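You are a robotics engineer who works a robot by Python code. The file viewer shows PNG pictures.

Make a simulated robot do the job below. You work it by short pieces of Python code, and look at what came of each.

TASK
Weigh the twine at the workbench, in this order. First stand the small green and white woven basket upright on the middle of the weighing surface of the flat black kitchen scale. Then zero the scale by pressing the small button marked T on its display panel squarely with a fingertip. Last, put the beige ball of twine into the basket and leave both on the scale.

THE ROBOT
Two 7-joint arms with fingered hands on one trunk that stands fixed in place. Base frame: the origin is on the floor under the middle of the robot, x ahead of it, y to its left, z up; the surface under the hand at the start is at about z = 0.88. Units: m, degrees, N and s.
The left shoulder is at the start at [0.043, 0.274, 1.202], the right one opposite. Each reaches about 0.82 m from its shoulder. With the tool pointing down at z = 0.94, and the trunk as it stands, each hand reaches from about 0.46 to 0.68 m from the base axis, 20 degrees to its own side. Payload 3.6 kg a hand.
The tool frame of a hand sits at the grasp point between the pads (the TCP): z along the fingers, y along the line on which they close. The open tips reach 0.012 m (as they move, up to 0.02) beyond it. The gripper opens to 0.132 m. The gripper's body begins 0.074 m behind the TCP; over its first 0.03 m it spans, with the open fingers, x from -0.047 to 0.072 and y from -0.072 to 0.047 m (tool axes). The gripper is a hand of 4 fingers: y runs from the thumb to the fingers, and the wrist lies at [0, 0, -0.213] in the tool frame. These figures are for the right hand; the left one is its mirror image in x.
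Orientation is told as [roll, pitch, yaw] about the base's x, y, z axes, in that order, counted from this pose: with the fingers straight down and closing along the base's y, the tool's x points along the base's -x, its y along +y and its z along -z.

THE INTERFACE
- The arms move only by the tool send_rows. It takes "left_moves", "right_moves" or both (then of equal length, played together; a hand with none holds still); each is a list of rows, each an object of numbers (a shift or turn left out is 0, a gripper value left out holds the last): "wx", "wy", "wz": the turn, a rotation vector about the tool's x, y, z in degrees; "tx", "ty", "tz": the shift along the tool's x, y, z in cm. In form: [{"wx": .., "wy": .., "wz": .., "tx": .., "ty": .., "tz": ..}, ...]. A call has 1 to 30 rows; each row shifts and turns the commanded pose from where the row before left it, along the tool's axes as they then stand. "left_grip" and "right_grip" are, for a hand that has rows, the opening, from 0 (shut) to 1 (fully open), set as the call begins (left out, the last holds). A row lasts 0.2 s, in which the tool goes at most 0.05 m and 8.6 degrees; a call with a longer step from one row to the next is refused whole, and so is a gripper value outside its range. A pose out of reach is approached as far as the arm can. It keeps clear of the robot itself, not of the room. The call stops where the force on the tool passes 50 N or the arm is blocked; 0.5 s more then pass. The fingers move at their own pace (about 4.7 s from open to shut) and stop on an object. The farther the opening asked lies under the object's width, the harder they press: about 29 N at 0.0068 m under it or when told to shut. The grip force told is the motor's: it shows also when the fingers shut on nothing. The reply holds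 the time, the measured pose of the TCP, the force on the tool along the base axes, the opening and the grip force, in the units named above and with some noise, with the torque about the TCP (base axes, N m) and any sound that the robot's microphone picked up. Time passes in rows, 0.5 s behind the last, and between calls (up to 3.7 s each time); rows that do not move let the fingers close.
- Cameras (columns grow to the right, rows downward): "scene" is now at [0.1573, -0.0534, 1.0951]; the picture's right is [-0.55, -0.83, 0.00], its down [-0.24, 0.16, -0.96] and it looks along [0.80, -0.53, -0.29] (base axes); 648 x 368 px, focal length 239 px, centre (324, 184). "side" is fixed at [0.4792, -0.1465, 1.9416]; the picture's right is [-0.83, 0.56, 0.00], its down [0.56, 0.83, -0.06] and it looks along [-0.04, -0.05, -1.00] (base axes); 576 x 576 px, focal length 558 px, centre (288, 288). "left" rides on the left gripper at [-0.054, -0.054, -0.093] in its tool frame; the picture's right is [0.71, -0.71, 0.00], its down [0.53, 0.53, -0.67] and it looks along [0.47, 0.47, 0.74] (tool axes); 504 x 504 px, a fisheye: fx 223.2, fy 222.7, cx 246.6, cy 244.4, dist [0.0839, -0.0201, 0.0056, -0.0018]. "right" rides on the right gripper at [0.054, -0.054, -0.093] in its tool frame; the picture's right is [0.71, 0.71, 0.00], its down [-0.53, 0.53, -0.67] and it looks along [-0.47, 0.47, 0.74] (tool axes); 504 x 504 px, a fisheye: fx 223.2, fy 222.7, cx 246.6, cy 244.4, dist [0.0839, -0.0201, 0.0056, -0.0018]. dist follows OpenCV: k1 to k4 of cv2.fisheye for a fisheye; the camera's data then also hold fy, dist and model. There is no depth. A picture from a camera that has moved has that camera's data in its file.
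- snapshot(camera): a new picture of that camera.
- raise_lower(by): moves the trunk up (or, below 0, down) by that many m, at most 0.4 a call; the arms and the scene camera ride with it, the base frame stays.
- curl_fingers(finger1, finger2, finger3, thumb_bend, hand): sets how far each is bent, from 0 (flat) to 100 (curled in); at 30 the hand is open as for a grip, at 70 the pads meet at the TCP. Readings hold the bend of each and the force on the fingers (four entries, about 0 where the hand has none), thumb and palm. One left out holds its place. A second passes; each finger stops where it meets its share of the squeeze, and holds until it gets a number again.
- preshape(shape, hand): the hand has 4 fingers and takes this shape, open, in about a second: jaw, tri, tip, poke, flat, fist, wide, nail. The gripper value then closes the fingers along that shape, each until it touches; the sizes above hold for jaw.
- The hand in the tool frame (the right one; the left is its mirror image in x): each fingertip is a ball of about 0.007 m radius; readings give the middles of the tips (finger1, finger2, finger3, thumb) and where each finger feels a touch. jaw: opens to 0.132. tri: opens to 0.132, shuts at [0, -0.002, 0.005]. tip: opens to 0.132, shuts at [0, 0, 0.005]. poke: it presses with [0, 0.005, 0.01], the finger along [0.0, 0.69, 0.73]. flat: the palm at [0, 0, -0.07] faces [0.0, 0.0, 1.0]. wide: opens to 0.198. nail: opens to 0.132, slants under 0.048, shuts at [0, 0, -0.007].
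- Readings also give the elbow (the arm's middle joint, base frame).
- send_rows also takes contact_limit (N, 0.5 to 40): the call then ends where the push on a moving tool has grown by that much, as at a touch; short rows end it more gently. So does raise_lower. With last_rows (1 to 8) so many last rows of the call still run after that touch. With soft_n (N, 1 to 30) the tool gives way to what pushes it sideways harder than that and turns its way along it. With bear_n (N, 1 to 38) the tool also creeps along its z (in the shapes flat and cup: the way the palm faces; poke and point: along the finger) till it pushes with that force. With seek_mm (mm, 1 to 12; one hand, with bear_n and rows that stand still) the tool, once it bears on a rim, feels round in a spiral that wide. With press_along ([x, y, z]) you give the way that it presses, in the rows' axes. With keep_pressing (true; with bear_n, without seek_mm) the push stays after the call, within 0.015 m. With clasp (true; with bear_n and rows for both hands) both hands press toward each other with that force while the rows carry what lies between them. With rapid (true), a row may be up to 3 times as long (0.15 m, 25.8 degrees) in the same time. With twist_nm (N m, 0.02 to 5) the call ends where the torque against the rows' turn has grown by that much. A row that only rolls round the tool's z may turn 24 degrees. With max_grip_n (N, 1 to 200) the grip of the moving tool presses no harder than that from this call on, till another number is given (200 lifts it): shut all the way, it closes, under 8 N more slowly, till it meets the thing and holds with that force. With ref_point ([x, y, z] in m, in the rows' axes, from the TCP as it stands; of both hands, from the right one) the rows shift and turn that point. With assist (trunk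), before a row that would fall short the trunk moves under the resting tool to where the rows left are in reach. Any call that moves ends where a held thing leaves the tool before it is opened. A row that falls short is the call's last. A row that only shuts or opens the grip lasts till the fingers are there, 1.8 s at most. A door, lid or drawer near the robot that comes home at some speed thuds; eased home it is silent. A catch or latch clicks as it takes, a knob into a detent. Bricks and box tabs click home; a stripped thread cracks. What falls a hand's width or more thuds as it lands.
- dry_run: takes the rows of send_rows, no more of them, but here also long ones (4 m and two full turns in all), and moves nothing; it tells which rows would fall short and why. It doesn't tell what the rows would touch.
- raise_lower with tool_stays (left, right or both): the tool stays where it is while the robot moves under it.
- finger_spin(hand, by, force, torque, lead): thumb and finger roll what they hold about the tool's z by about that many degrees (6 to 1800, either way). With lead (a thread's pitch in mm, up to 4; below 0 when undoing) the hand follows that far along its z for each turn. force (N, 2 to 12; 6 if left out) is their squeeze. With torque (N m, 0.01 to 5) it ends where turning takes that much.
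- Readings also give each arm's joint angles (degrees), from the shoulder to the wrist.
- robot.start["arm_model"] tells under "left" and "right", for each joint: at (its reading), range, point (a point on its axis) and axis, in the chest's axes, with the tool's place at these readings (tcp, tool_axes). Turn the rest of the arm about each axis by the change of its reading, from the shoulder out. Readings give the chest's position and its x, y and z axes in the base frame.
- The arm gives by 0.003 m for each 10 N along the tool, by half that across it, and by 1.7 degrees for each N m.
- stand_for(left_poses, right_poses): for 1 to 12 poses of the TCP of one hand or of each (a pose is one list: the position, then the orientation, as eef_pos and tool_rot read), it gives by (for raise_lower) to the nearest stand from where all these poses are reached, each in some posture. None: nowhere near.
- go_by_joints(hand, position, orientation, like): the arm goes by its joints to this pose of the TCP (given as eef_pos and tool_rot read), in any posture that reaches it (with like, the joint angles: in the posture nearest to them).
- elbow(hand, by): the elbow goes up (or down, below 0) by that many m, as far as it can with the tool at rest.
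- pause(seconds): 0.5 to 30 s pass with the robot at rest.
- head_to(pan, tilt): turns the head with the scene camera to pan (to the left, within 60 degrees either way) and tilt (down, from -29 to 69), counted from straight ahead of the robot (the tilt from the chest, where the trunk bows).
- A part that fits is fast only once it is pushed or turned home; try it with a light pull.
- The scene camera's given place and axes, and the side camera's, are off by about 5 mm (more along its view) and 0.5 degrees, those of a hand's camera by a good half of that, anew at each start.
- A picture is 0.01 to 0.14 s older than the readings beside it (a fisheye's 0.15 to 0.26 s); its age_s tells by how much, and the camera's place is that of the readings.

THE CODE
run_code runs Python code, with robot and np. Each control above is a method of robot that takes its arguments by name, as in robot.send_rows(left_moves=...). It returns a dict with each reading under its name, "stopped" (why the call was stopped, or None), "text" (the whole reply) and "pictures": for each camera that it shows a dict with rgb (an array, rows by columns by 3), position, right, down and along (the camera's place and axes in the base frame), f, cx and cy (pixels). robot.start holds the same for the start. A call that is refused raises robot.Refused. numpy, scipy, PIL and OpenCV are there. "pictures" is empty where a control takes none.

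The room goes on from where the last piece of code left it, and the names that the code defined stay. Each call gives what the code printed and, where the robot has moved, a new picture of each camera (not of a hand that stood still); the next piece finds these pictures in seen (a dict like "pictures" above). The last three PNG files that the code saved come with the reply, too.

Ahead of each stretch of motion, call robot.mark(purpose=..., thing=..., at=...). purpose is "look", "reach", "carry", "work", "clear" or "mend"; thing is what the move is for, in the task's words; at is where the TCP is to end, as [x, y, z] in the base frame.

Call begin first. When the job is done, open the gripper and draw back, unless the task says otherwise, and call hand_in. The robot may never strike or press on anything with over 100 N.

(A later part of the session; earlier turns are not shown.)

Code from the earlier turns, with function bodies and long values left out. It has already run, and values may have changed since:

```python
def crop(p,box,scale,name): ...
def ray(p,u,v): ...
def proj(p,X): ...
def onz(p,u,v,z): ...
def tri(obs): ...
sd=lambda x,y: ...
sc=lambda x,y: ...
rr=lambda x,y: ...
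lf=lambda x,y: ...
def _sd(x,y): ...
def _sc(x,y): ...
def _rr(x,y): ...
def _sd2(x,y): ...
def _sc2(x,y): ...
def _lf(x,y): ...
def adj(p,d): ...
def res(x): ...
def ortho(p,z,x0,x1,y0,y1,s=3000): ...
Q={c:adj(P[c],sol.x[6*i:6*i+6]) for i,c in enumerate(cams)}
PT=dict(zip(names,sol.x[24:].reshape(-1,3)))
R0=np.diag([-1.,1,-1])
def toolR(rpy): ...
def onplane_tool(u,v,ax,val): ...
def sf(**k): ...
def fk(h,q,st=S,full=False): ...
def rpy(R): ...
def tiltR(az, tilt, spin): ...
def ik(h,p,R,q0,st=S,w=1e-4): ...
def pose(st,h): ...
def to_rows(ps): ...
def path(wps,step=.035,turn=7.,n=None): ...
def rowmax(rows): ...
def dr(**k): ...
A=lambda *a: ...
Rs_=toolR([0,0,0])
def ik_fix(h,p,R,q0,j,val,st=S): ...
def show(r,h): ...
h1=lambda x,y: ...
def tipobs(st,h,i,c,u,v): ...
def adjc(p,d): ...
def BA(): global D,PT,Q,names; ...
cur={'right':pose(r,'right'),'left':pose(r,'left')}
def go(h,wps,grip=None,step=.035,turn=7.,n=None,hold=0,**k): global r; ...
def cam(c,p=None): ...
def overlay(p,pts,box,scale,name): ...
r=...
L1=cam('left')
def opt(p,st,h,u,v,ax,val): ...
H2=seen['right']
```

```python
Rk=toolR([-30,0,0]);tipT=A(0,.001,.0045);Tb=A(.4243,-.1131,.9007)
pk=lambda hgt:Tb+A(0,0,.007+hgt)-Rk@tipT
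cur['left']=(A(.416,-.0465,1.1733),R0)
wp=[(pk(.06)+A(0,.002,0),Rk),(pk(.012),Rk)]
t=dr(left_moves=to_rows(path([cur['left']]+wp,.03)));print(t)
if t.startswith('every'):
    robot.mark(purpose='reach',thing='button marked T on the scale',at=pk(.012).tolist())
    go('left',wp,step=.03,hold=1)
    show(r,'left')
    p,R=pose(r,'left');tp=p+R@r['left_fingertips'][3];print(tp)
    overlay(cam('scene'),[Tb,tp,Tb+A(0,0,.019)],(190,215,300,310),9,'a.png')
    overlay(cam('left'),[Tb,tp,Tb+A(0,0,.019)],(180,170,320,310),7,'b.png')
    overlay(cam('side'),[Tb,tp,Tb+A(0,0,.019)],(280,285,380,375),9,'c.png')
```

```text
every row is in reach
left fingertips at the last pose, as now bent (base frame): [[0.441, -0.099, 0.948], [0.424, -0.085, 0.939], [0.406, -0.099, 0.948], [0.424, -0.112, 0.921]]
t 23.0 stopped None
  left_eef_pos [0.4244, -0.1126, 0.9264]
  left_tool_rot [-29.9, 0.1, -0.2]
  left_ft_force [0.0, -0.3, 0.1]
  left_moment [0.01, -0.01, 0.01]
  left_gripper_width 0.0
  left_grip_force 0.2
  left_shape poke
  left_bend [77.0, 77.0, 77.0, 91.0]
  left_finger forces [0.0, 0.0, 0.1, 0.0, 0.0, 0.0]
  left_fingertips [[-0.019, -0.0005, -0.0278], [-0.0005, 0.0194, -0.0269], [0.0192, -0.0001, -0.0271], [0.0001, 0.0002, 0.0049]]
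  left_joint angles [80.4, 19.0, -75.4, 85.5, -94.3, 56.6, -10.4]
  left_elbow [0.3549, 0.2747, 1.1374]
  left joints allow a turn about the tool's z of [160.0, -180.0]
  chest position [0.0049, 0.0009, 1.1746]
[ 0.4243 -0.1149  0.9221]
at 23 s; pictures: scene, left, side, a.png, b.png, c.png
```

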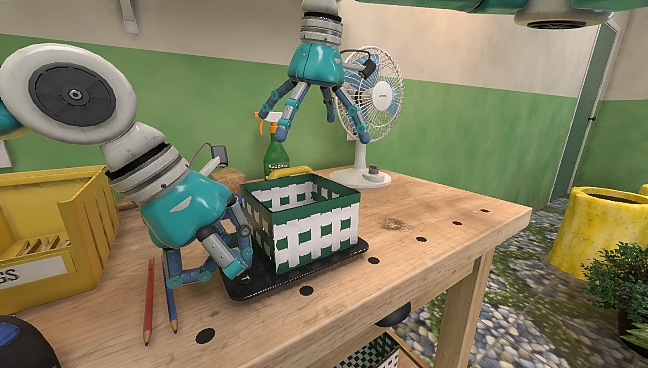

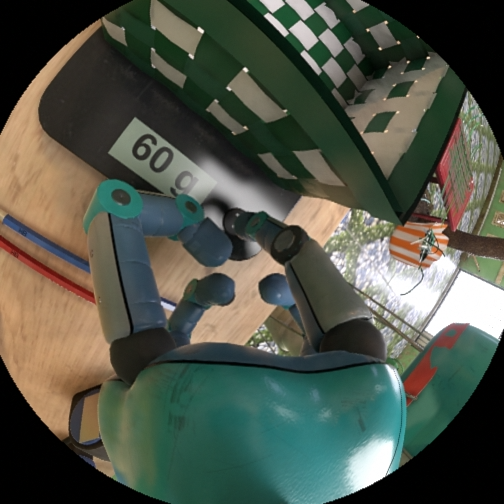

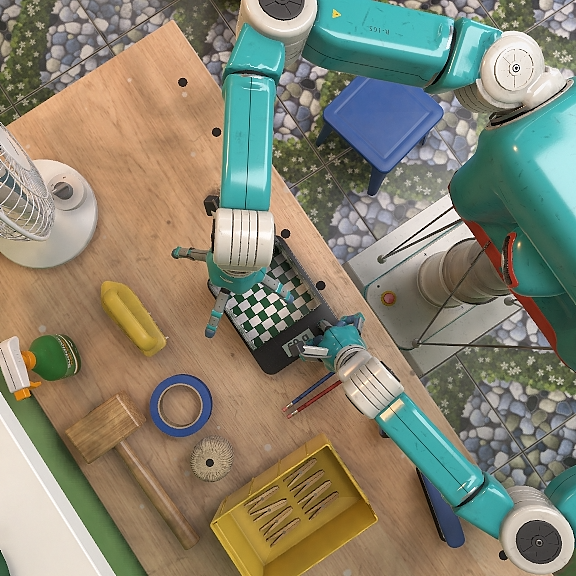

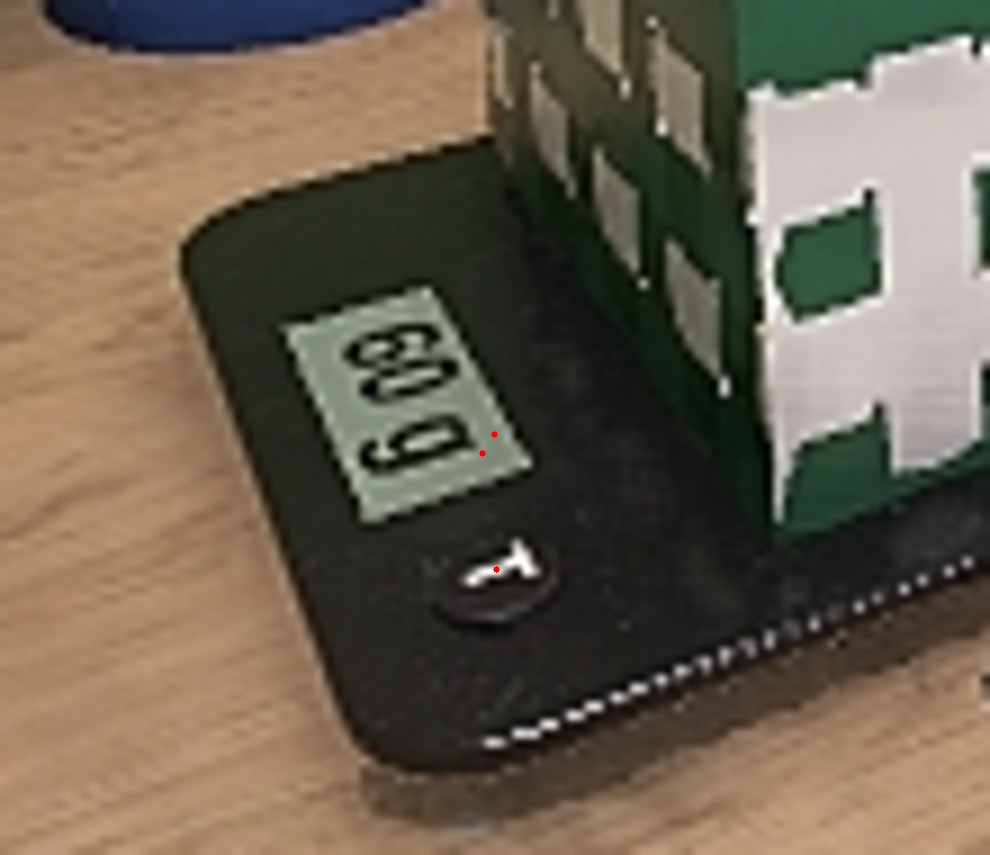

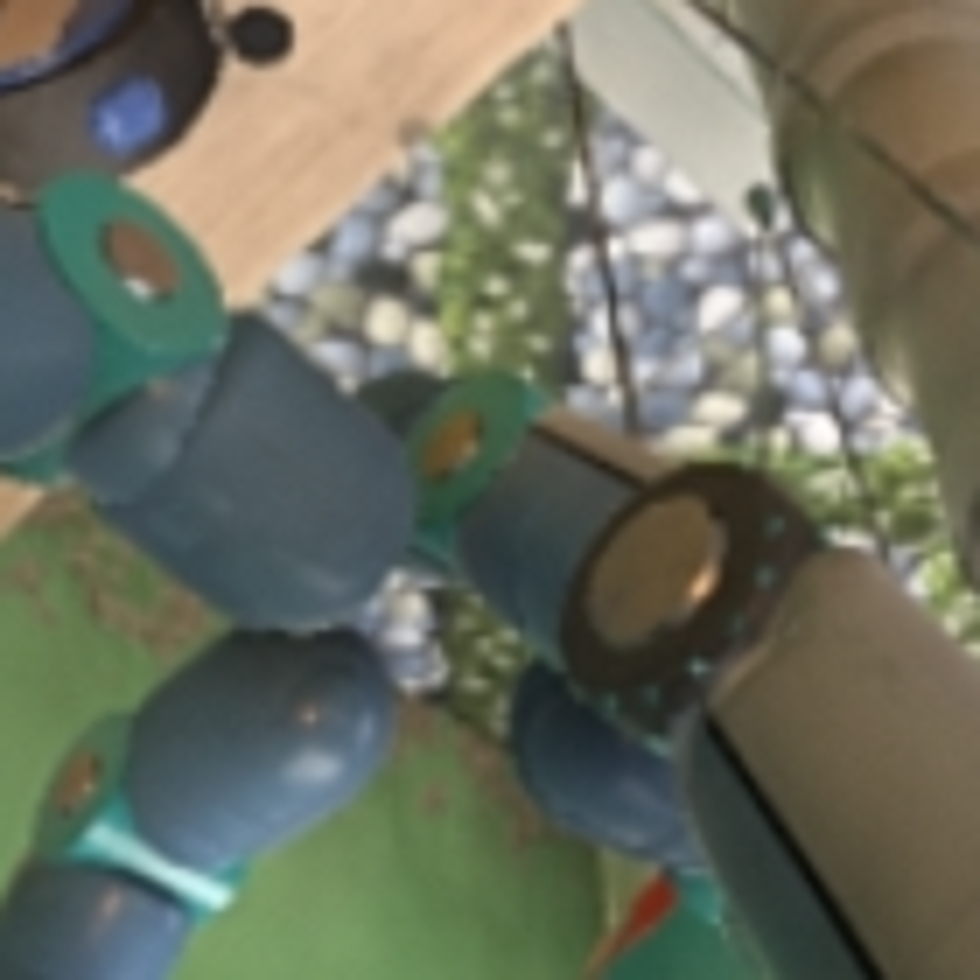

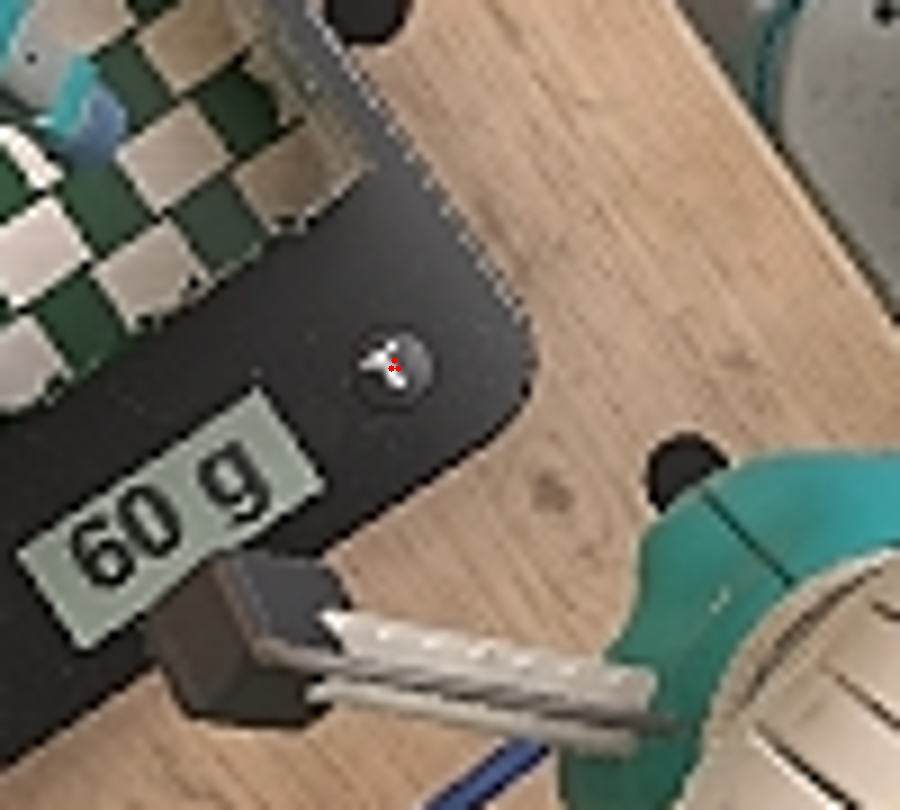

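```python
ring=[Tb+.008*A(np.cos(a),np.sin(a),0) for a in np.linspace(0,2*np.pi,13)]
overlay(cam('scene'),[Tb,tp],(190,215,300,310),9,'a.png')
overlay(cam('left'),[Tb,tp]+ring+[PT[k] for k in('d1','d2','d3','d4')],(90,100,310,300),5,'b.png')
overlay(cam('side'),[Tb,tp],(280,285,380,375),9,'c.png')
```

```text
at 23 s; pictures: a.png, b.png, c.png
```

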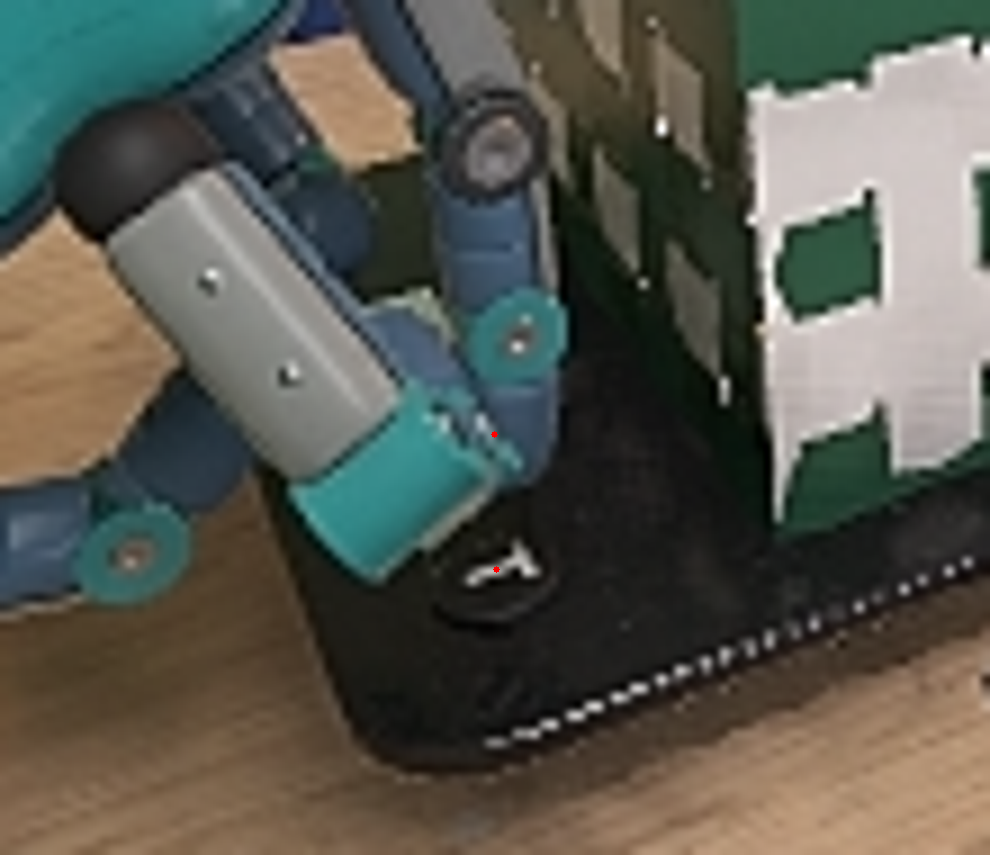

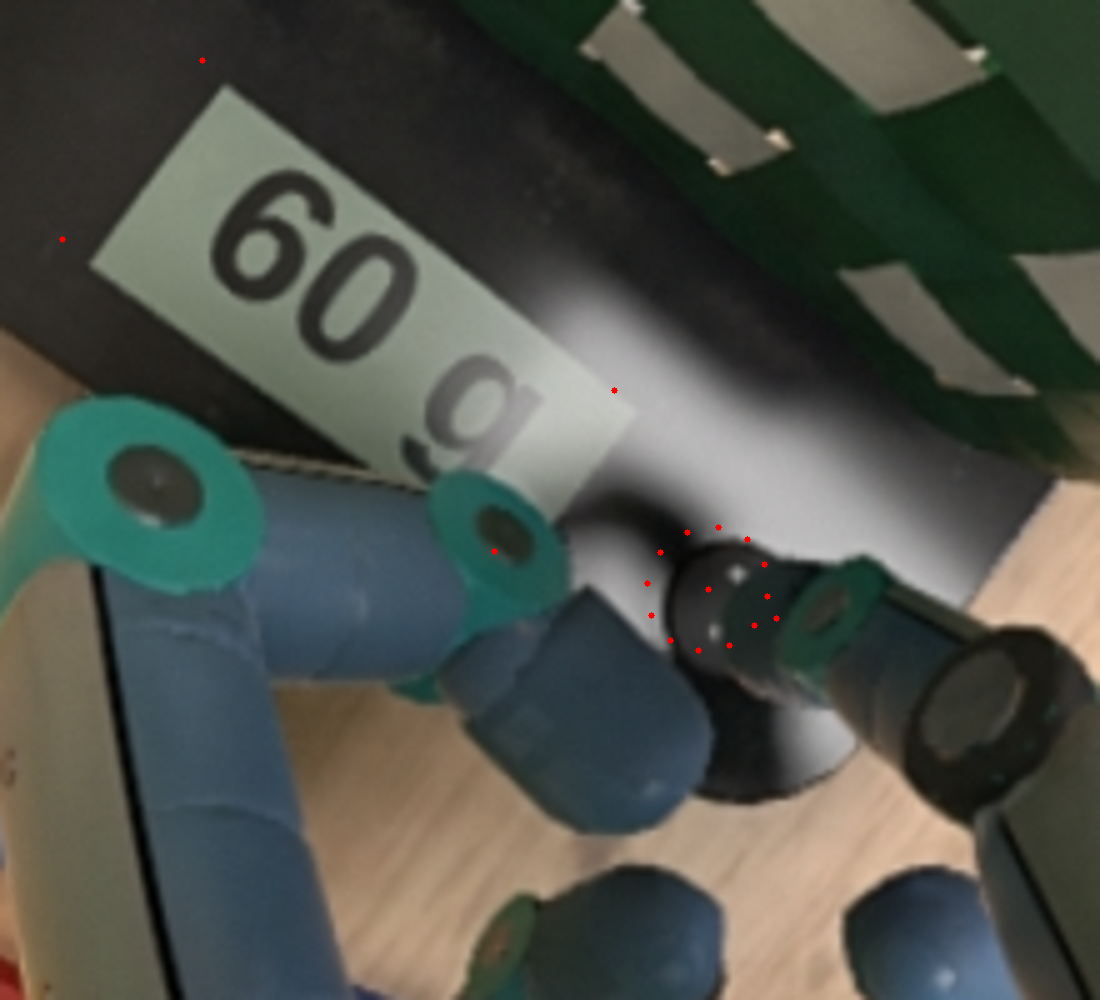

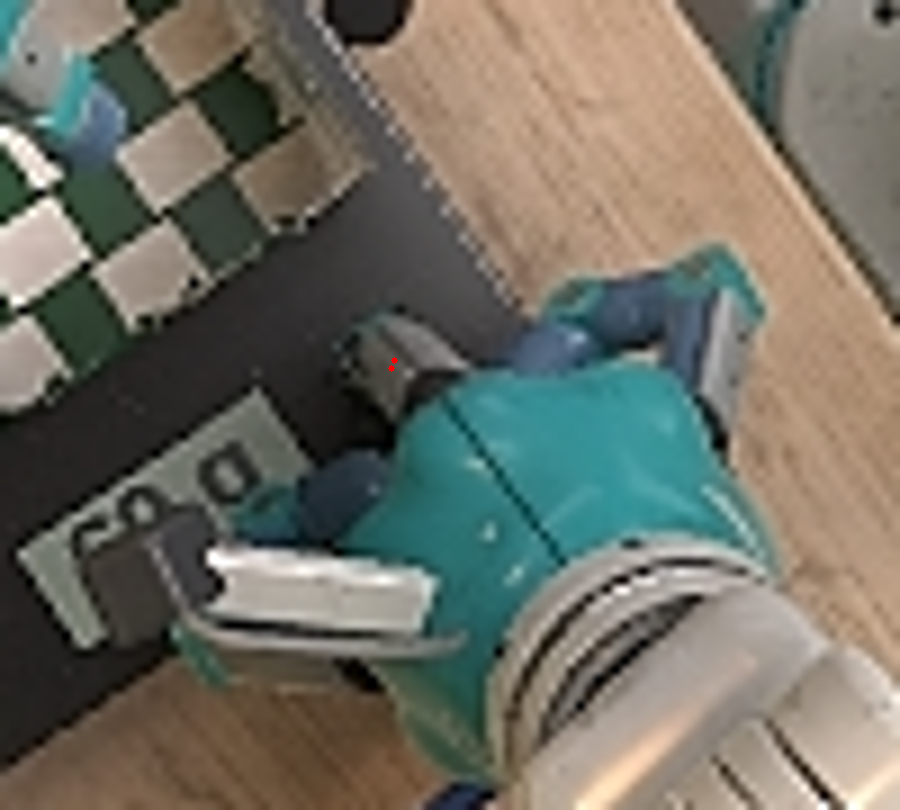

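```python
p0=A(.4244,-.1126,.9264);p1=p0+A(-.001,.002,0)
dz=[-.003,-.007,-.0105]+[-.0105-.0012*i for i in range(1,10)]
ps=[(p0,Rk),((p0+p1)/2+A(0,0,dz[0]),Rk)]+[(p1+A(0,0,d),Rk) for d in dz[1:]]
ps+=[(ps[-1][0]+A(0,0,d),Rk) for d in(0,.005,.014,.025)]
robot.mark(purpose='work',thing='button marked T on the scale',at=[.4234,-.1106,.910])
r=robot.send_rows(left_moves=to_rows(ps),contact_limit=4,last_rows=4)
print(r['text'])
```

```text
time: 26.8
left_eef_pos: [0.4244, -0.1095, 0.9355]
left_tool_rot: [-29.9, 0.1, -0.1]
left_ft_force: [-0.1, 0.2, -0.1]
left_moment: [0.0, 0.01, 0.0]
left_gripper_width: 0.0
left_grip_force: 0.1
left_shape: poke
left_bend: [77.0, 77.0, 77.0, 91.0]
left_finger forces: [0.0, 0.1, 0.0, 0.1, 0.0, 0.1]
left_fingertips: [[-0.019, -0.0005, -0.0278], [-0.0005, 0.0194, -0.0269], [0.0192, -0.0001, -0.0271], [0.0001, 0.0002, 0.0049]]
left_joint angles: [81.1, 19.7, -74.9, 86.4, -93.8, 57.3, -9.9]
left_elbow: [0.3553, 0.2756, 1.1394]
right_eef_pos: [0.507, -0.261, 1.0716]
right_tool_rot: [-5.4, -10.7, 35.3]
right_ft_force: [-0.1, 0.2, -0.1]
right_moment: [0.04, -0.03, 0.02]
right_gripper_width: 0.1734
right_grip_force: 0.0
right_shape: wide
right_bend: [10.0, 10.0, 9.0, 6.0]
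right_finger forces: [0.0, 0.0, 0.0, 0.0, 0.0, 0.0]
right_fingertips: [[0.0926, -0.0012, -0.0067], [-0.0003, 0.093, -0.0075], [-0.0933, -0.0001, -0.0074], [0.0005, -0.0923, -0.0086]]
right_joint angles: [87.2, 65.8, -68.7, 100.9, -87.3, 86.4, 109.6]
right_elbow: [0.2736, -0.4831, 1.2505]
left joints allow a turn about the tool's z of: [160.0, -180.0]
a touch in row 10; it went on from row 13
trunk travel left (down, up): [-0.452, 0.224]
chest position: [0.0049, 0.001, 1.1746]
chest axes: [[0.9998, 0.0, -0.0214], [0.0, 1.0, 0.0], [0.0214, 0.0, 0.9998]]
head pan, tilt: [-33.4, 16.7]
heard: click
at 27 s; pictures: scene, left, side
```

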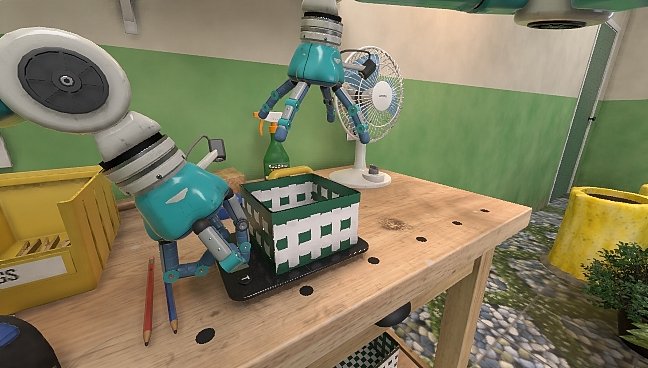

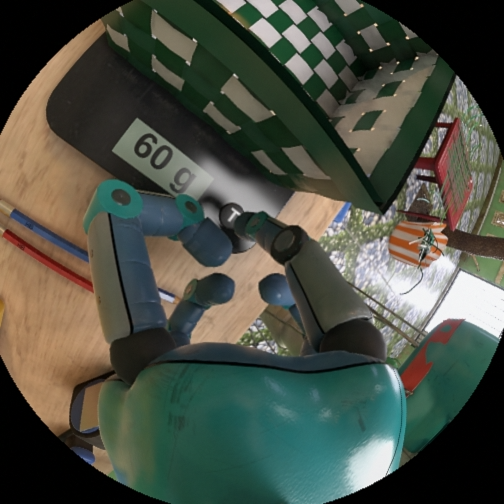

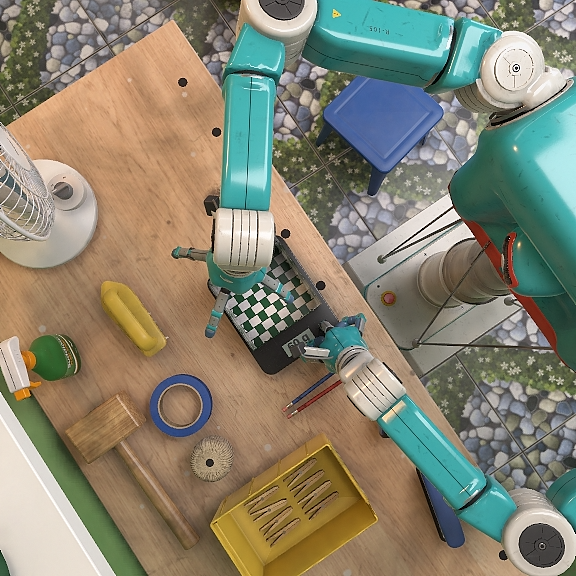

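```python
a=robot.snapshot(camera='left')['pictures']['left'];crop(a,(90,100,310,300),3,'a.png')
r=robot.pause(seconds=1.0)
b=robot.snapshot(camera='left')['pictures']['left'];crop(b,(90,100,310,300),3,'b.png')
print(r['time'])
```

```text
27.8
at 28 s; pictures: scene, side, a.png, b.png
```

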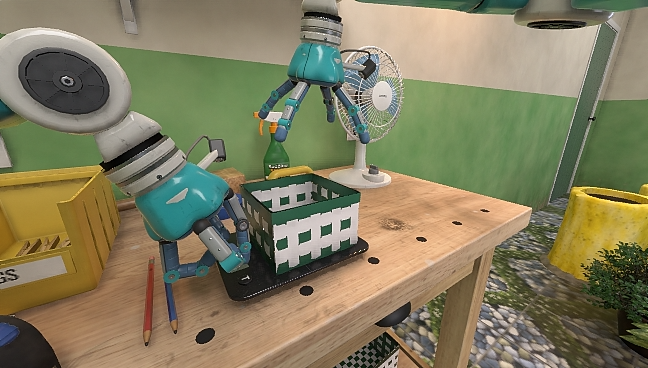

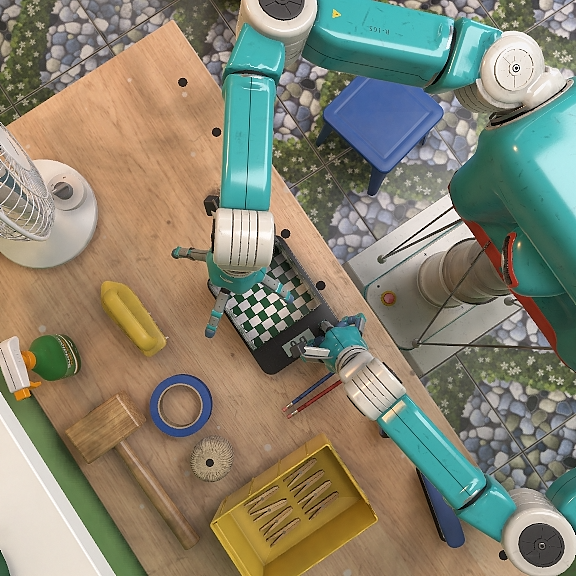

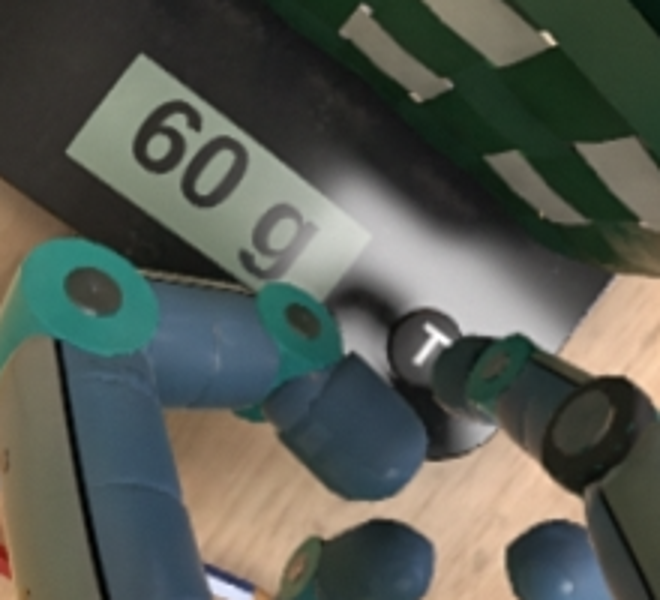

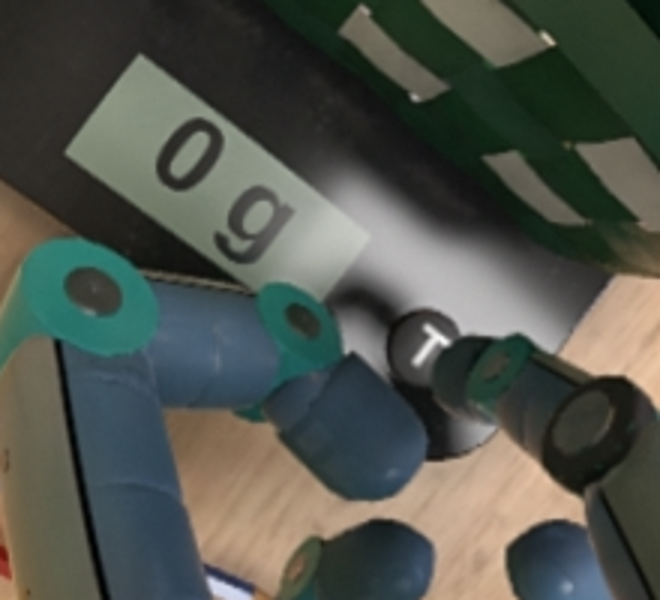

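```python
H2c=adjc(H2,D['right'])
print(tri([(Q['side'],*_sd2(398,514)[1:]),(Q['scene'],*_sc2(415,239)[1:]),(H2c,130+171/4-.5,170+453/4-.5)]))
TW=A(.7246,-.0297,.916);ta,tb,tpow=.039,.0365,3.
def twpts():
    out=[]
    for ph in np.radians(np.arange(-80,81,16)):
        rr_=ta*np.cos(ph)**(2/tpow);zz=tb*np.sign(ph)*abs(np.sin(ph))**(2/tpow)
        out+=[TW+A(rr_*np.cos(a),rr_*np.sin(a),zz) for a in np.linspace(0,2*np.pi,60)]
    return np.array(out)
from scipy.spatial import ConvexHull
def sil(p,X):
    u=np.array([proj(p,x) for x in X]);return list(X[ConvexHull(u).vertices])
TP=onz(Q['side'],*_sd2(249,229)[1:],.904);print(TP)
tape=np.array([A(TP[0]+.055*np.cos(a),TP[1]+.055*np.sin(a),z) for a in np.linspace(0,2*np.pi,40) for z in(.8796,.904)])
overlay(Q['side'],sil(Q['side'],twpts())+sil(Q['side'],tape),(140,365,260,495),8,'a.png')
overlay(Q['scene'],sil(Q['scene'],twpts())+sil(Q['scene'],tape),(125,170,260,240),8,'b.png')
overlay(H2c,sil(H2c,twpts())+sil(H2c,tape),(120,175,230,305),8,'c.png')
```

```text
(array([ 0.7242, -0.0297,  0.9517]), [0.0008, 0.0005, 0.0012])
[ 0.7253 -0.1402  0.904 ]
at 28 s; pictures: a.png, b.png, c.png
```

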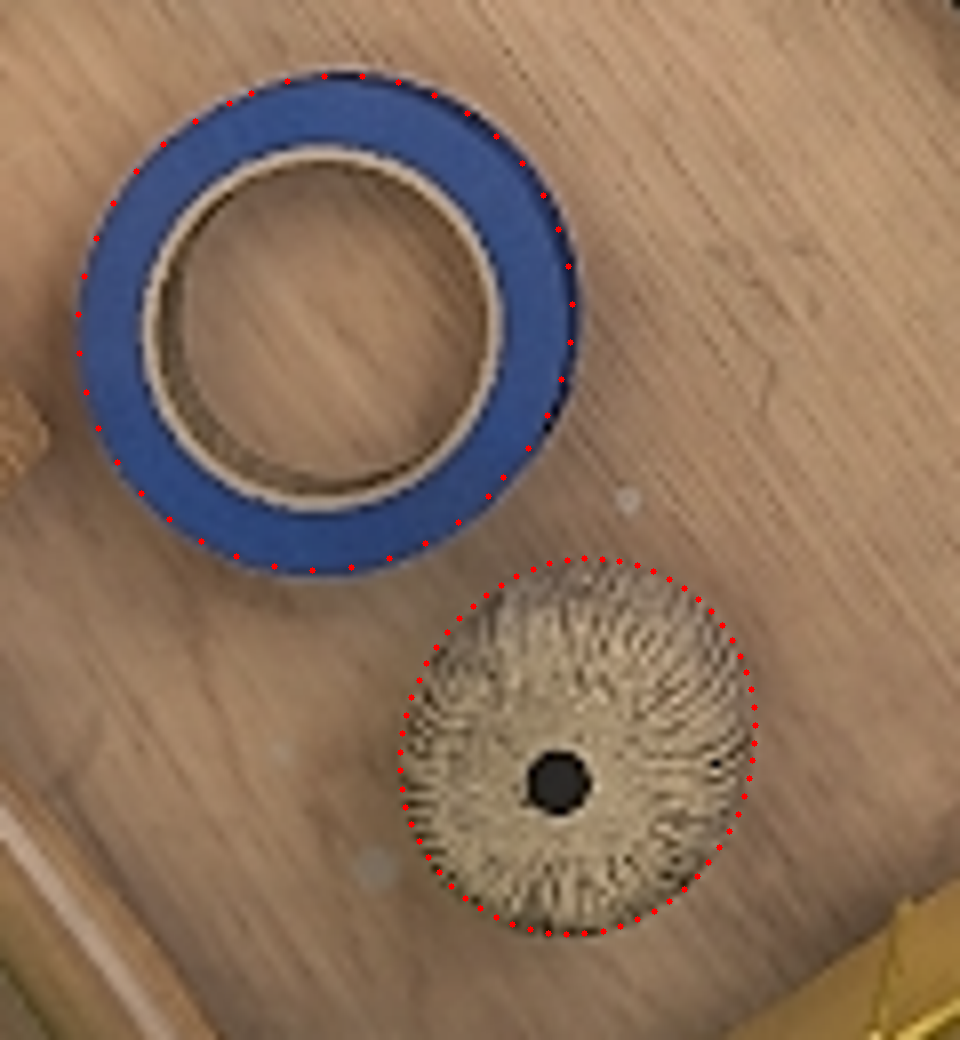

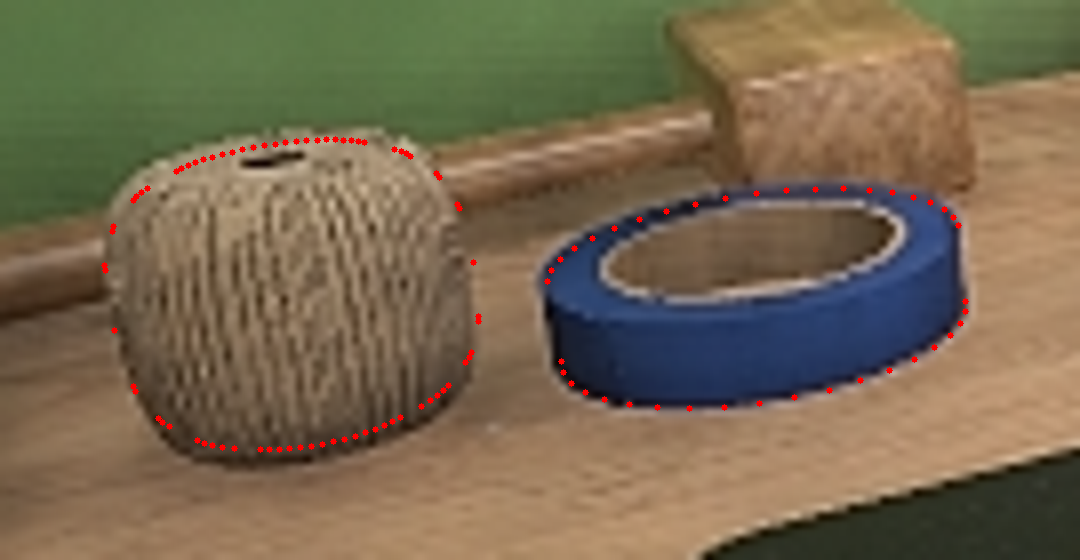

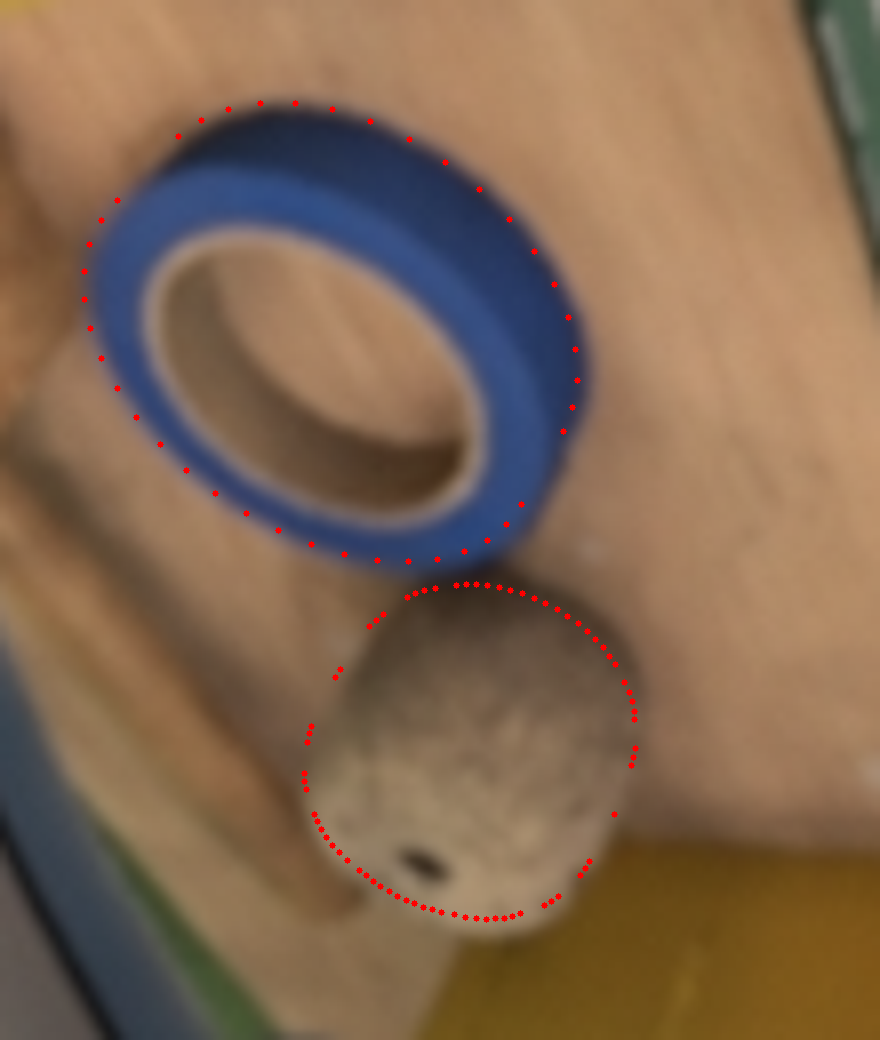

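```python
ta,tb,tpow=.038,.0368,3.8;TW=A(.7244,-.0297,.916)
ph=np.linspace(-np.pi/2,np.pi/2,721)
den=(np.abs(np.cos(ph)/ta)**tpow+np.abs(np.sin(ph)/tb)**tpow)**(1/tpow)
prof=np.c_[np.cos(ph)/den,np.sin(ph)/den]
def d_tw(X,C=TW,Rm=np.eye(3)):
    Y=(X-C)@Rm;q=np.c_[np.hypot(Y[:,0],Y[:,1]),Y[:,2]]
    d=np.linalg.norm(q[:,None]-prof[None],axis=2).min(1)
    return np.where((q[:,0]/ta)**tpow+np.abs(q[:,1]/tb)**tpow<1,-d,d)
def d_tape(X):
    a=np.hypot(X[:,0]-TP[0],X[:,1]-TP[1])-.056;b=X[:,2]-.904
    return np.where((a<0)&(b<0),np.maximum(a,b),np.hypot(np.maximum(a,0),np.maximum(b,0)))
def finger(rt):
    s=rt/.073;zt=-.075+np.sqrt(.0865**2-(rt-.04)**2)
    J=np.array([[.035,-.085],[.027+.033*s,-.046+.6*(zt-.005)],[.012+.058*s,zt-.024],[rt,zt]]);rad=[.011,.010,.008,.0072]
    u=np.linspace(0,3,19);return np.c_[np.interp(u,range(4),J[:,0]),np.interp(u,range(4),J[:,1])],np.interp(u,range(4),rad)
DIRS=[A(1,0,0),A(0,1,0),A(-1,0,0),A(0,-1,0)]
def fpts(p,R,rt,i):
    J,rad=finger(rt);return p+(np.outer(J[:,0],DIRS[i])+np.outer(J[:,1],[0,0,1]))@R.T,rad
def clear(p,R,rt):
    F=[fpts(p,R,rt,i) for i in range(4)]
    tw=[(d_tw(X)-rad).min() for X,rad in F];X=np.vstack([f[0] for f in F]);rad=np.hstack([f[1] for f in F])
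    return np.array(tw+[(X[:,2]-rad-.8796).min(),(d_tape(X)-rad).min(),(.047-X[:,1]-rad).min()])
from scipy.optimize import minimize
sh=A(.0236,-.2136,1.1757)
for tilt in(33,36,39):
  for az,spin in((20,45),(20,35),(12,45),(12,38),(5,45)):
    R=tiltR(az,tilt,spin)
    f=lambda x:-clear(TW+R@A(x[0]*1e-3,x[1]*1e-3,-.009),R,x[2]*1e-3).min()*1e3
    s=minimize(f,[-1,1,57],method='Nelder-Mead',options=dict(initial_simplex=[[-1,1,57],[1,1,57],[-1,3,57],[-1,1,60]]))
    p=TW+R@A(s.x[0]*1e-3,s.x[1]*1e-3,-.009);q,e=ik('right',p,R,[85,14,-88,39,-105,36,79],r)
    print(tilt,az,spin,s.x.round(1),(clear(p,R,s.x[2]*1e-3)*1e3).round(1),p,q.round(0),round(e,4))
```

```text
33 20 45 [-7.6  5.8 62.4] [ 6.2 20.5 20.4  6.6  6.2  6.2  6.2] [ 0.7176 -0.0221  0.9242] [ 88.   1. -88.  11. -83.  46.  54.] 0.0058
33 20 35 [-13.6  -2.2  69.3] [ 7.2 22.2 31.6 22.   7.2  7.2  7.2] [ 0.7275 -0.0222  0.9303] [ 89.   1. -88.  11. -82.  45.  64.] 0.0123
33 12 45 [-9.1  1.9 65.3] [ 7.9 20.1 24.2 13.3  7.9  7.9  7.9] [ 0.7222 -0.0222  0.9263] [ 89.  -1. -90.  11. -88.  47.  66.] 0.01
33 12 38 [-14.5  -3.7  71.2] [ 8.9 22.8 34.5 25.3  8.9  8.9  8.9] [ 0.7296 -0.0225  0.931 ] [ 89.  -0. -88.  11. -89.  46.  73.] 0.0148
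33 5 45 [-11.5  -1.7  69.1] [ 9.8 21.  29.8 20.6  9.8  9.8  9.8] [ 0.7267 -0.0225  0.9286] [ 89.  -2. -90.  11. -93.  48.  76.] 0.0155
36 20 45 [-9.   4.2 63.4] [ 5.4 19.9 22.3  9.   5.4  5.4  5.4] [ 0.7188 -0.0218  0.9253] [ 88.   0. -84.  11. -87.  44.  54.] 0.0003
36 20 35 [-15.5  -3.6  70.6] [ 6.4 22.6 34.7 24.8  6.4  6.4  6.4] [ 0.7286 -0.0218  0.932 ] [ 88.   1. -88.  11. -83.  43.  64.] 0.0068
36 12 45 [-10.6   0.7  66.2] [ 7.1 19.8 26.1 15.4  7.1  7.1  7.1] [ 0.7231 -0.0218  0.9274] [ 89.  -1. -90.  11. -90.  45.  67.] 0.0045
36 12 38 [-6.6 -7.  61.4] [ 6.5  7.6 17.5 18.5  6.5  6.5 24.2] [ 0.727  -0.0306  0.9289] [ 88.  -0. -88.  11. -91.  45.  73.] 0.0046
36 5 45 [-13.   -2.7  69.8] [ 8.9 20.9 31.8 22.4  8.9  8.9  8.9] [ 0.7274 -0.0221  0.9298] [ 89.  -2. -89.  11. -96.  46.  78.] 0.0101
39 20 45 [-10.4   2.7  64.3] [ 4.7 19.5 24.2 11.3  4.7  4.7  4.7] [ 0.7198 -0.0215  0.9264] [ 86.   8. -84.  28. -99.  41.  68.] 0.0
39 20 35 [-17.5  -4.9  71.9] [ 5.7 23.1 37.8 27.5  5.7  5.7  5.7] [ 0.7296 -0.0215  0.9338] [ 88.   1. -85.  11. -87.  41.  64.] 0.0012
39 12 45 [-12.   -0.5  67.1] [ 6.3 19.6 28.1 17.4  6.3  6.3  6.3] [ 0.7239 -0.0215  0.9285] [  87.    2.  -85.   18. -101.   43.   74.] 0.0
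39 12 38 [-18.   -5.9  73.4] [ 7.3 23.6 39.9 29.9  7.3  7.3  7.3] [ 0.7311 -0.0217  0.9342] [ 88.  -1. -88.  11. -93.  42.  75.] 0.0036
39 5 45 [-14.3  -3.6  70.6] [ 8.2 20.9 33.7 24.1  8.2  8.2  8.2] [ 0.7279 -0.0218  0.931 ] [  89.   -2.  -88.   11. -100.   44.   80.] 0.0048
at 28 s; pictures: none, as the robot has not moved
```

```python
def closed(p,R):
    out=[]
    for i in range(4):
        for rt in np.arange(.066,.03,-.0005):
            X,rad=fpts(p,R,rt,i);d=d_tw(X)-rad
            if d.min()<=0:
                k=d.argmin();x=X[k];n=np.array([(d_tw((x+1e-3*e)[None])-d_tw((x-1e-3*e)[None]))[0] for e in np.eye(3)]);n/=np.linalg.norm(n)
                out.append((round(float(rt),4),int(k),round(float(np.degrees(np.arcsin(-(n@R[:,2]))))),round(float(x[2]),3)));break
    return out
for tilt in(39,41):
  for az,spin in((20,38),(15,45),(15,40),(10,45)):
    R=tiltR(az,tilt,spin)
    for off,rt in((A(-.003,0,-.009),.0575),(A(-.003,-.001,-.011),.0575)):
        p=TW+R@off;q,e=ik('right',p,R,[85,14,-88,39,-105,36,79],r)
        print(tilt,az,spin,off,(clear(p,R,rt)*1e3).round(1),p,q[3].round(0),round(e,4),closed(p,R))
BK=A(.479,-.219,0);rimz=.9875
def d_bk(X):
    m=np.abs(X[:,:2]-BK[:2]).max(1);a=np.abs(m-.069)-.003
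    return np.hypot(np.maximum(a,0),np.maximum(X[:,2]-rimz,0))
Rg=tiltR(14,40,42);off=A(-.003,-.001,-.010)
for az in(14,30,45):
  for tilt in(15,20,25,30,35,40):
    R=tiltR(az,tilt,42);Rm=R@Rg.T
    low=-((twpts()-TW)@Rm.T)[:,2].min()
    res_=[]
    for fw in(0,.008,.014):
        C=BK+A(fw*np.cos(np.radians(az)),fw*np.sin(np.radians(az)),.901+low);p=C+R@off
        dd=[min((d_bk(X)-rad).min() for X,rad in[fpts(p,R,rt,i) for i in range(4)]) for rt in(.049,.058)]
        body=p+np.array([[.047*np.cos(a),.047*np.sin(a),z] for a in np.linspace(0,6.28,24) for z in(-.074,-.09,-.11)])@R.T
        camp=p+R@A(.058,-.058,-.1)
        res_.append(np.round(np.r_[dd,d_bk(body).min(),d_bk(camp[None])-.022,d_bk(C+(twpts()-TW)@Rm.T).min()]*1e3).tolist())
    print(az,tilt,round(low,4),res_)
```

```text
39 20 38 [-0.003  0.    -0.009] [ 4.5  9.3  9.9  7.8  1.6  7.  21.7] [ 0.7202 -0.0293  0.9245] 30.0 0.0 [(0.053, 18, 9, 0.89), (0.048, 18, 10, 0.897), (0.0465, 16, -1, 0.945), (0.049, 16, -4, 0.941)]
39 20 38 [-0.003 -0.001 -0.011] [ 5.   8.7  9.9  8.8  3.6  6.3 22.7] [ 0.7197 -0.0303  0.9264] 31.0 0.0 [(0.0525, 18, 13, 0.892), (0.0485, 18, 12, 0.899), (0.047, 17, -5, 0.944), (0.048, 16, -1, 0.943)]
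39 15 45 [-0.003  0.    -0.009] [ 5.1  8.5 10.3  7.2  4.4  5.2 19.5] [ 0.72   -0.0287  0.9243] 29.0 0.0 [(0.052, 18, 10, 0.893), (0.0485, 18, 10, 0.894), (0.046, 16, -3, 0.943), (0.0495, 16, -2, 0.944)]
39 15 45 [-0.003 -0.001 -0.011] [ 5.7  7.9 10.3  8.2  6.4  4.5 20.3] [ 0.7195 -0.0296  0.9263] 31.0 0.0 [(0.0515, 18, 13, 0.895), (0.0495, 18, 13, 0.896), (0.0465, 17, -6, 0.942), (0.0485, 17, -6, 0.943)]
39 15 40 [-0.003  0.    -0.009] [ 4.7  9.  10.   7.6  2.4  8.9 22.5] [ 0.7202 -0.0288  0.9244] 29.0 0.0 [(0.0525, 18, 9, 0.891), (0.048, 18, 10, 0.896), (0.0465, 16, -2, 0.945), (0.049, 16, -3, 0.942)]
39 15 40 [-0.003 -0.001 -0.011] [ 5.2  8.5 10.   8.6  4.3  8.1 23.4] [ 0.7196 -0.0298  0.9264] 31.0 0.0 [(0.052, 18, 13, 0.893), (0.0485, 18, 12, 0.898), (0.047, 17, -5, 0.944), (0.048, 16, 0, 0.944)]
39 10 45 [-0.003  0.    -0.009] [ 5.1  8.5 10.3  7.2  4.4  8.1 21.5] [ 0.7201 -0.0283  0.9243] 27.0 0.0 [(0.052, 18, 10, 0.893), (0.0485, 18, 10, 0.894), (0.046, 16, -3, 0.943), (0.0495, 16, -2, 0.944)]
39 10 45 [-0.003 -0.001 -0.011] [ 5.7  7.9 10.3  8.2  6.4  7.5 22.3] [ 0.7195 -0.0291  0.9263] 28.0 0.0 [(0.0515, 18, 13, 0.895), (0.0495, 18, 13, 0.896), (0.0465, 17, -6, 0.942), (0.0485, 17, -6, 0.943)]
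41 20 38 [-0.003  0.    -0.009] [ 4.3  9.1  9.7  7.6  0.5  7.  22. ] [ 0.7199 -0.0294  0.9243] 35.0 0.0 [(0.053, 18, 8, 0.889), (0.048, 18, 9, 0.897), (0.047, 16, 0, 0.947), (0.049, 16, -3, 0.942)]
41 20 38 [-0.003 -0.001 -0.011] [ 4.7  8.5  9.7  8.6  2.4  6.2 23.1] [ 0.7194 -0.0304  0.9263] 36.0 0.0 [(0.0525, 18, 12, 0.891), (0.0485, 18, 12, 0.898), (0.047, 17, -3, 0.945), (0.048, 17, -6, 0.94)]
41 15 45 [-0.003  0.    -0.009] [ 4.9  8.2 10.2  7.   3.4  5.2 19.7] [ 0.7197 -0.0288  0.9242] 35.0 0.0 [(0.0525, 18, 9, 0.892), (0.049, 18, 9, 0.893), (0.0465, 16, -2, 0.944), (0.0495, 16, -1, 0.945)]
41 15 45 [-0.003 -0.001 -0.011] [ 5.4  7.6 10.2  8.1  5.4  4.5 20.6] [ 0.7191 -0.0296  0.9262] 36.0 0.0 [(0.052, 18, 13, 0.894), (0.0495, 18, 12, 0.895), (0.0465, 17, -6, 0.942), (0.0485, 17, -5, 0.943)]
41 15 40 [-0.003  0.    -0.009] [ 4.4  8.8  9.8  7.4  1.3  8.8 22.8] [ 0.7199 -0.0289  0.9243] 35.0 0.0 [(0.053, 18, 9, 0.89), (0.0485, 18, 10, 0.895), (0.0465, 16, -1, 0.946), (0.0495, 16, -2, 0.943)]
41 15 40 [-0.003 -0.001 -0.011] [ 4.9  8.2  9.9  8.5  3.2  8.1 23.7] [ 0.7193 -0.0299  0.9262] 36.0 0.0 [(0.0525, 18, 12, 0.892), (0.049, 18, 12, 0.897), (0.047, 17, -4, 0.945), (0.048, 17, -6, 0.941)]
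41 10 45 [-0.003  0.    -0.009] [ 4.9  8.2 10.2  7.   3.4  8.  21.7] [ 0.7198 -0.0284  0.9242] 33.0 0.0 [(0.0525, 18, 9, 0.892), (0.049, 18, 9, 0.893), (0.0465, 16, -2, 0.944), (0.0495, 16, -1, 0.945)]
41 10 45 [-0.003 -0.001 -0.011] [ 5.4  7.6 10.2  8.1  5.4  7.4 22.5] [ 0.7191 -0.0292  0.9262] 34.0 0.0 [(0.052, 18, 13, 0.894), (0.0495, 18, 12, 0.895), (0.0465, 17, -6, 0.942), (0.0485, 17, -5, 0.943)]
14 15 0.0419 [[6.0, 2.0, 25.0, 41.0, 23.0], [9.0, 2.0, 27.0, 40.0, 16.0], [3.0, -4.0, 30.0, 40.0, 10.0]]
14 20 0.0411 [[1.0, -1.0, 19.0, 38.0, 24.0], [9.0, 3.0, 19.0, 37.0, 17.0], [4.0, -3.0, 21.0, 37.0, 11.0]]
14 25 0.04 [[-3.0, -5.0, 11.0, 34.0, 25.0], [4.0, 2.0, 11.0, 33.0, 18.0], [5.0, -1.0, 12.0, 33.0, 12.0]]
14 30 0.0386 [[-7.0, -10.0, 5.0, 29.0, 26.0], [-1.0, -3.0, 3.0, 28.0, 18.0], [5.0, 0.0, 3.0, 27.0, 13.0]]
14 35 0.0377 [[-10.0, -10.0, 1.0, 24.0, 27.0], [-6.0, -7.0, 0.0, 23.0, 20.0], [-1.0, -3.0, 0.0, 22.0, 14.0]]
14 40 0.0365 [[-10.0, -10.0, 0.0, 19.0, 28.0], [-11.0, -11.0, 0.0, 18.0, 20.0], [-7.0, -8.0, 0.0, 17.0, 14.0]]
30 15 0.0419 [[0.0, -4.0, 26.0, 41.0, 24.0], [4.0, -4.0, 28.0, 40.0, 17.0], [-1.0, -7.0, 30.0, 40.0, 12.0]]
30 20 0.0411 [[-3.0, -7.0, 19.0, 38.0, 25.0], [4.0, -3.0, 20.0, 37.0, 18.0], [-0.0, -7.0, 22.0, 36.0, 13.0]]
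30 25 0.04 [[-6.0, -10.0, 11.0, 35.0, 26.0], [0.0, -3.0, 12.0, 33.0, 19.0], [1.0, -7.0, 14.0, 33.0, 13.0]]
30 30 0.0386 [[-10.0, -10.0, 3.0, 31.0, 26.0], [-4.0, -6.0, 3.0, 30.0, 19.0], [1.0, -5.0, 5.0, 28.0, 14.0]]
30 35 0.0377 [[-10.0, -10.0, 0.0, 28.0, 27.0], [-8.0, -10.0, 0.0, 26.0, 21.0], [-4.0, -5.0, 0.0, 25.0, 15.0]]
30 40 0.0365 [[-10.0, -10.0, 0.0, 25.0, 28.0], [-11.0, -11.0, 0.0, 23.0, 21.0], [-9.0, -10.0, 0.0, 21.0, 16.0]]
45 15 0.0419 [[-1.0, -5.0, 28.0, 40.0, 25.0], [2.0, -7.0, 30.0, 39.0, 19.0], [-2.0, -8.0, 32.0, 39.0, 15.0]]
45 20 0.0411 [[-3.0, -7.0, 20.0, 37.0, 25.0], [2.0, -6.0, 23.0, 36.0, 20.0], [-2.0, -7.0, 25.0, 36.0, 15.0]]
45 25 0.04 [[-6.0, -10.0, 12.0, 34.0, 26.0], [0.0, -5.0, 14.0, 32.0, 20.0], [-1.0, -7.0, 17.0, 31.0, 16.0]]
45 30 0.0386 [[-9.0, -10.0, 4.0, 31.0, 27.0], [-3.0, -6.0, 6.0, 28.0, 21.0], [0.0, -7.0, 8.0, 27.0, 17.0]]
45 35 0.0377 [[-10.0, -10.0, 0.0, 29.0, 28.0], [-6.0, -8.0, 0.0, 25.0, 22.0], [-2.0, -6.0, 1.0, 23.0, 18.0]]
45 40 0.0365 [[-11.0, -11.0, 0.0, 27.0, 28.0], [-10.0, -11.0, 0.0, 23.0, 22.0], [-6.0, -7.0, 0.0, 20.0, 18.0]]
at 28 s; pictures: none, as the robot has not moved
```

```python
Rg=tiltR(12,39.5,45);off=A(-.003,-.001,-.009);pg=TW+Rg@off;tz=Rg[:,2]
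cur['right']=(A(.507,-.261,1.0716),toolR([-5.4,-10.7,35.35]));cur['left']=(A(.4244,-.1095,.9355),Rk)
pre=pg-.06*tz
pr=path([cur['right'],(A(.60,-.12,1.06),tiltR(12,30,42)),(pg-.10*tz+A(0,-.003,0),Rg),(pre,Rg)],step=.025,turn=5)
pl=path([cur['left'],(A(.422,-.07,1.0),Rk),(A(.40,.13,1.08),Rk)],step=.035)
pr=[pr[0]]*4+pr;pl=pl+[pl[-1]]*(len(pr)-len(pl))
print(len(pr),[round(1e3*min((d_bk(X)-rad).min() for X,rad in[fpts(p,R,.075,i) for i in range(4)])) for p,R in pr])
t=dr(right_moves=to_rows(pr+[(pg,Rg)]),left_moves=to_rows(pl+[pl[-1]]));print(t)
if t.startswith('every'):
    robot.mark(purpose='reach',thing='beige ball of twine',at=pg.tolist())
    r=robot.send_rows(right_moves=to_rows(pr),left_moves=to_rows(pl),right_grip=.52)
    cur['right']=(pre,Rg);cur['left']=pl[-1]
    show(r,'right');print(pre,rpy(Rg),r['left_eef_pos'])
```

```text
20 [60, 60, 60, 60, 60, 58, 56, 56, 57, 53, 43, 38, 36, 37, 41, 44, 48, 55, 60, 62]
every row is in reach
left fingertips at the last pose, as now bent (base frame): [[0.417, 0.143, 1.102], [0.398, 0.16, 1.093], [0.379, 0.143, 1.102], [0.398, 0.127, 1.075]]
right fingertips at the last pose, as now bent (base frame): [[0.681, -0.105, 0.889], [0.653, 0.023, 0.889], [0.752, 0.044, 0.973], [0.778, -0.084, 0.973]]
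t 32.0 stopped None
  right_eef_pos [0.6846, -0.037, 0.9701]
  right_tool_rot [-30.3, -26.7, 64.1]
  right_ft_force [0.4, 0.0, -0.3]
  right_moment [0.0, -0.01, -0.03]
  right_gripper_width 0.1038
  right_grip_force 0.1
  right_shape wide
  right_bend [39.0, 39.0, 39.0, 39.0]
  right_finger forces [0.0, 0.0, 0.1, 0.1, 0.0, 0.1]
  right_fingertips [[0.0586, 0.0002, 0.0057], [0.001, 0.0578, 0.0062], [-0.0579, -0.0001, 0.0061], [0.0003, -0.0582, 0.0068]]
  right_joint angles [85.7, 21.5, -77.3, 58.9, -121.7, 56.3, 97.9]
  right_elbow [0.356, -0.2825, 1.1687]
  right joints allow a turn about the tool's z of [100.0, -270.0]
  chest position [0.005, 0.0009, 1.1746]
[ 0.6833 -0.037   0.971 ] [-30.2376 -26.7293  64.3453] [0.399, 0.131, 1.0795]
at 32 s; pictures: scene, right, left, side
```

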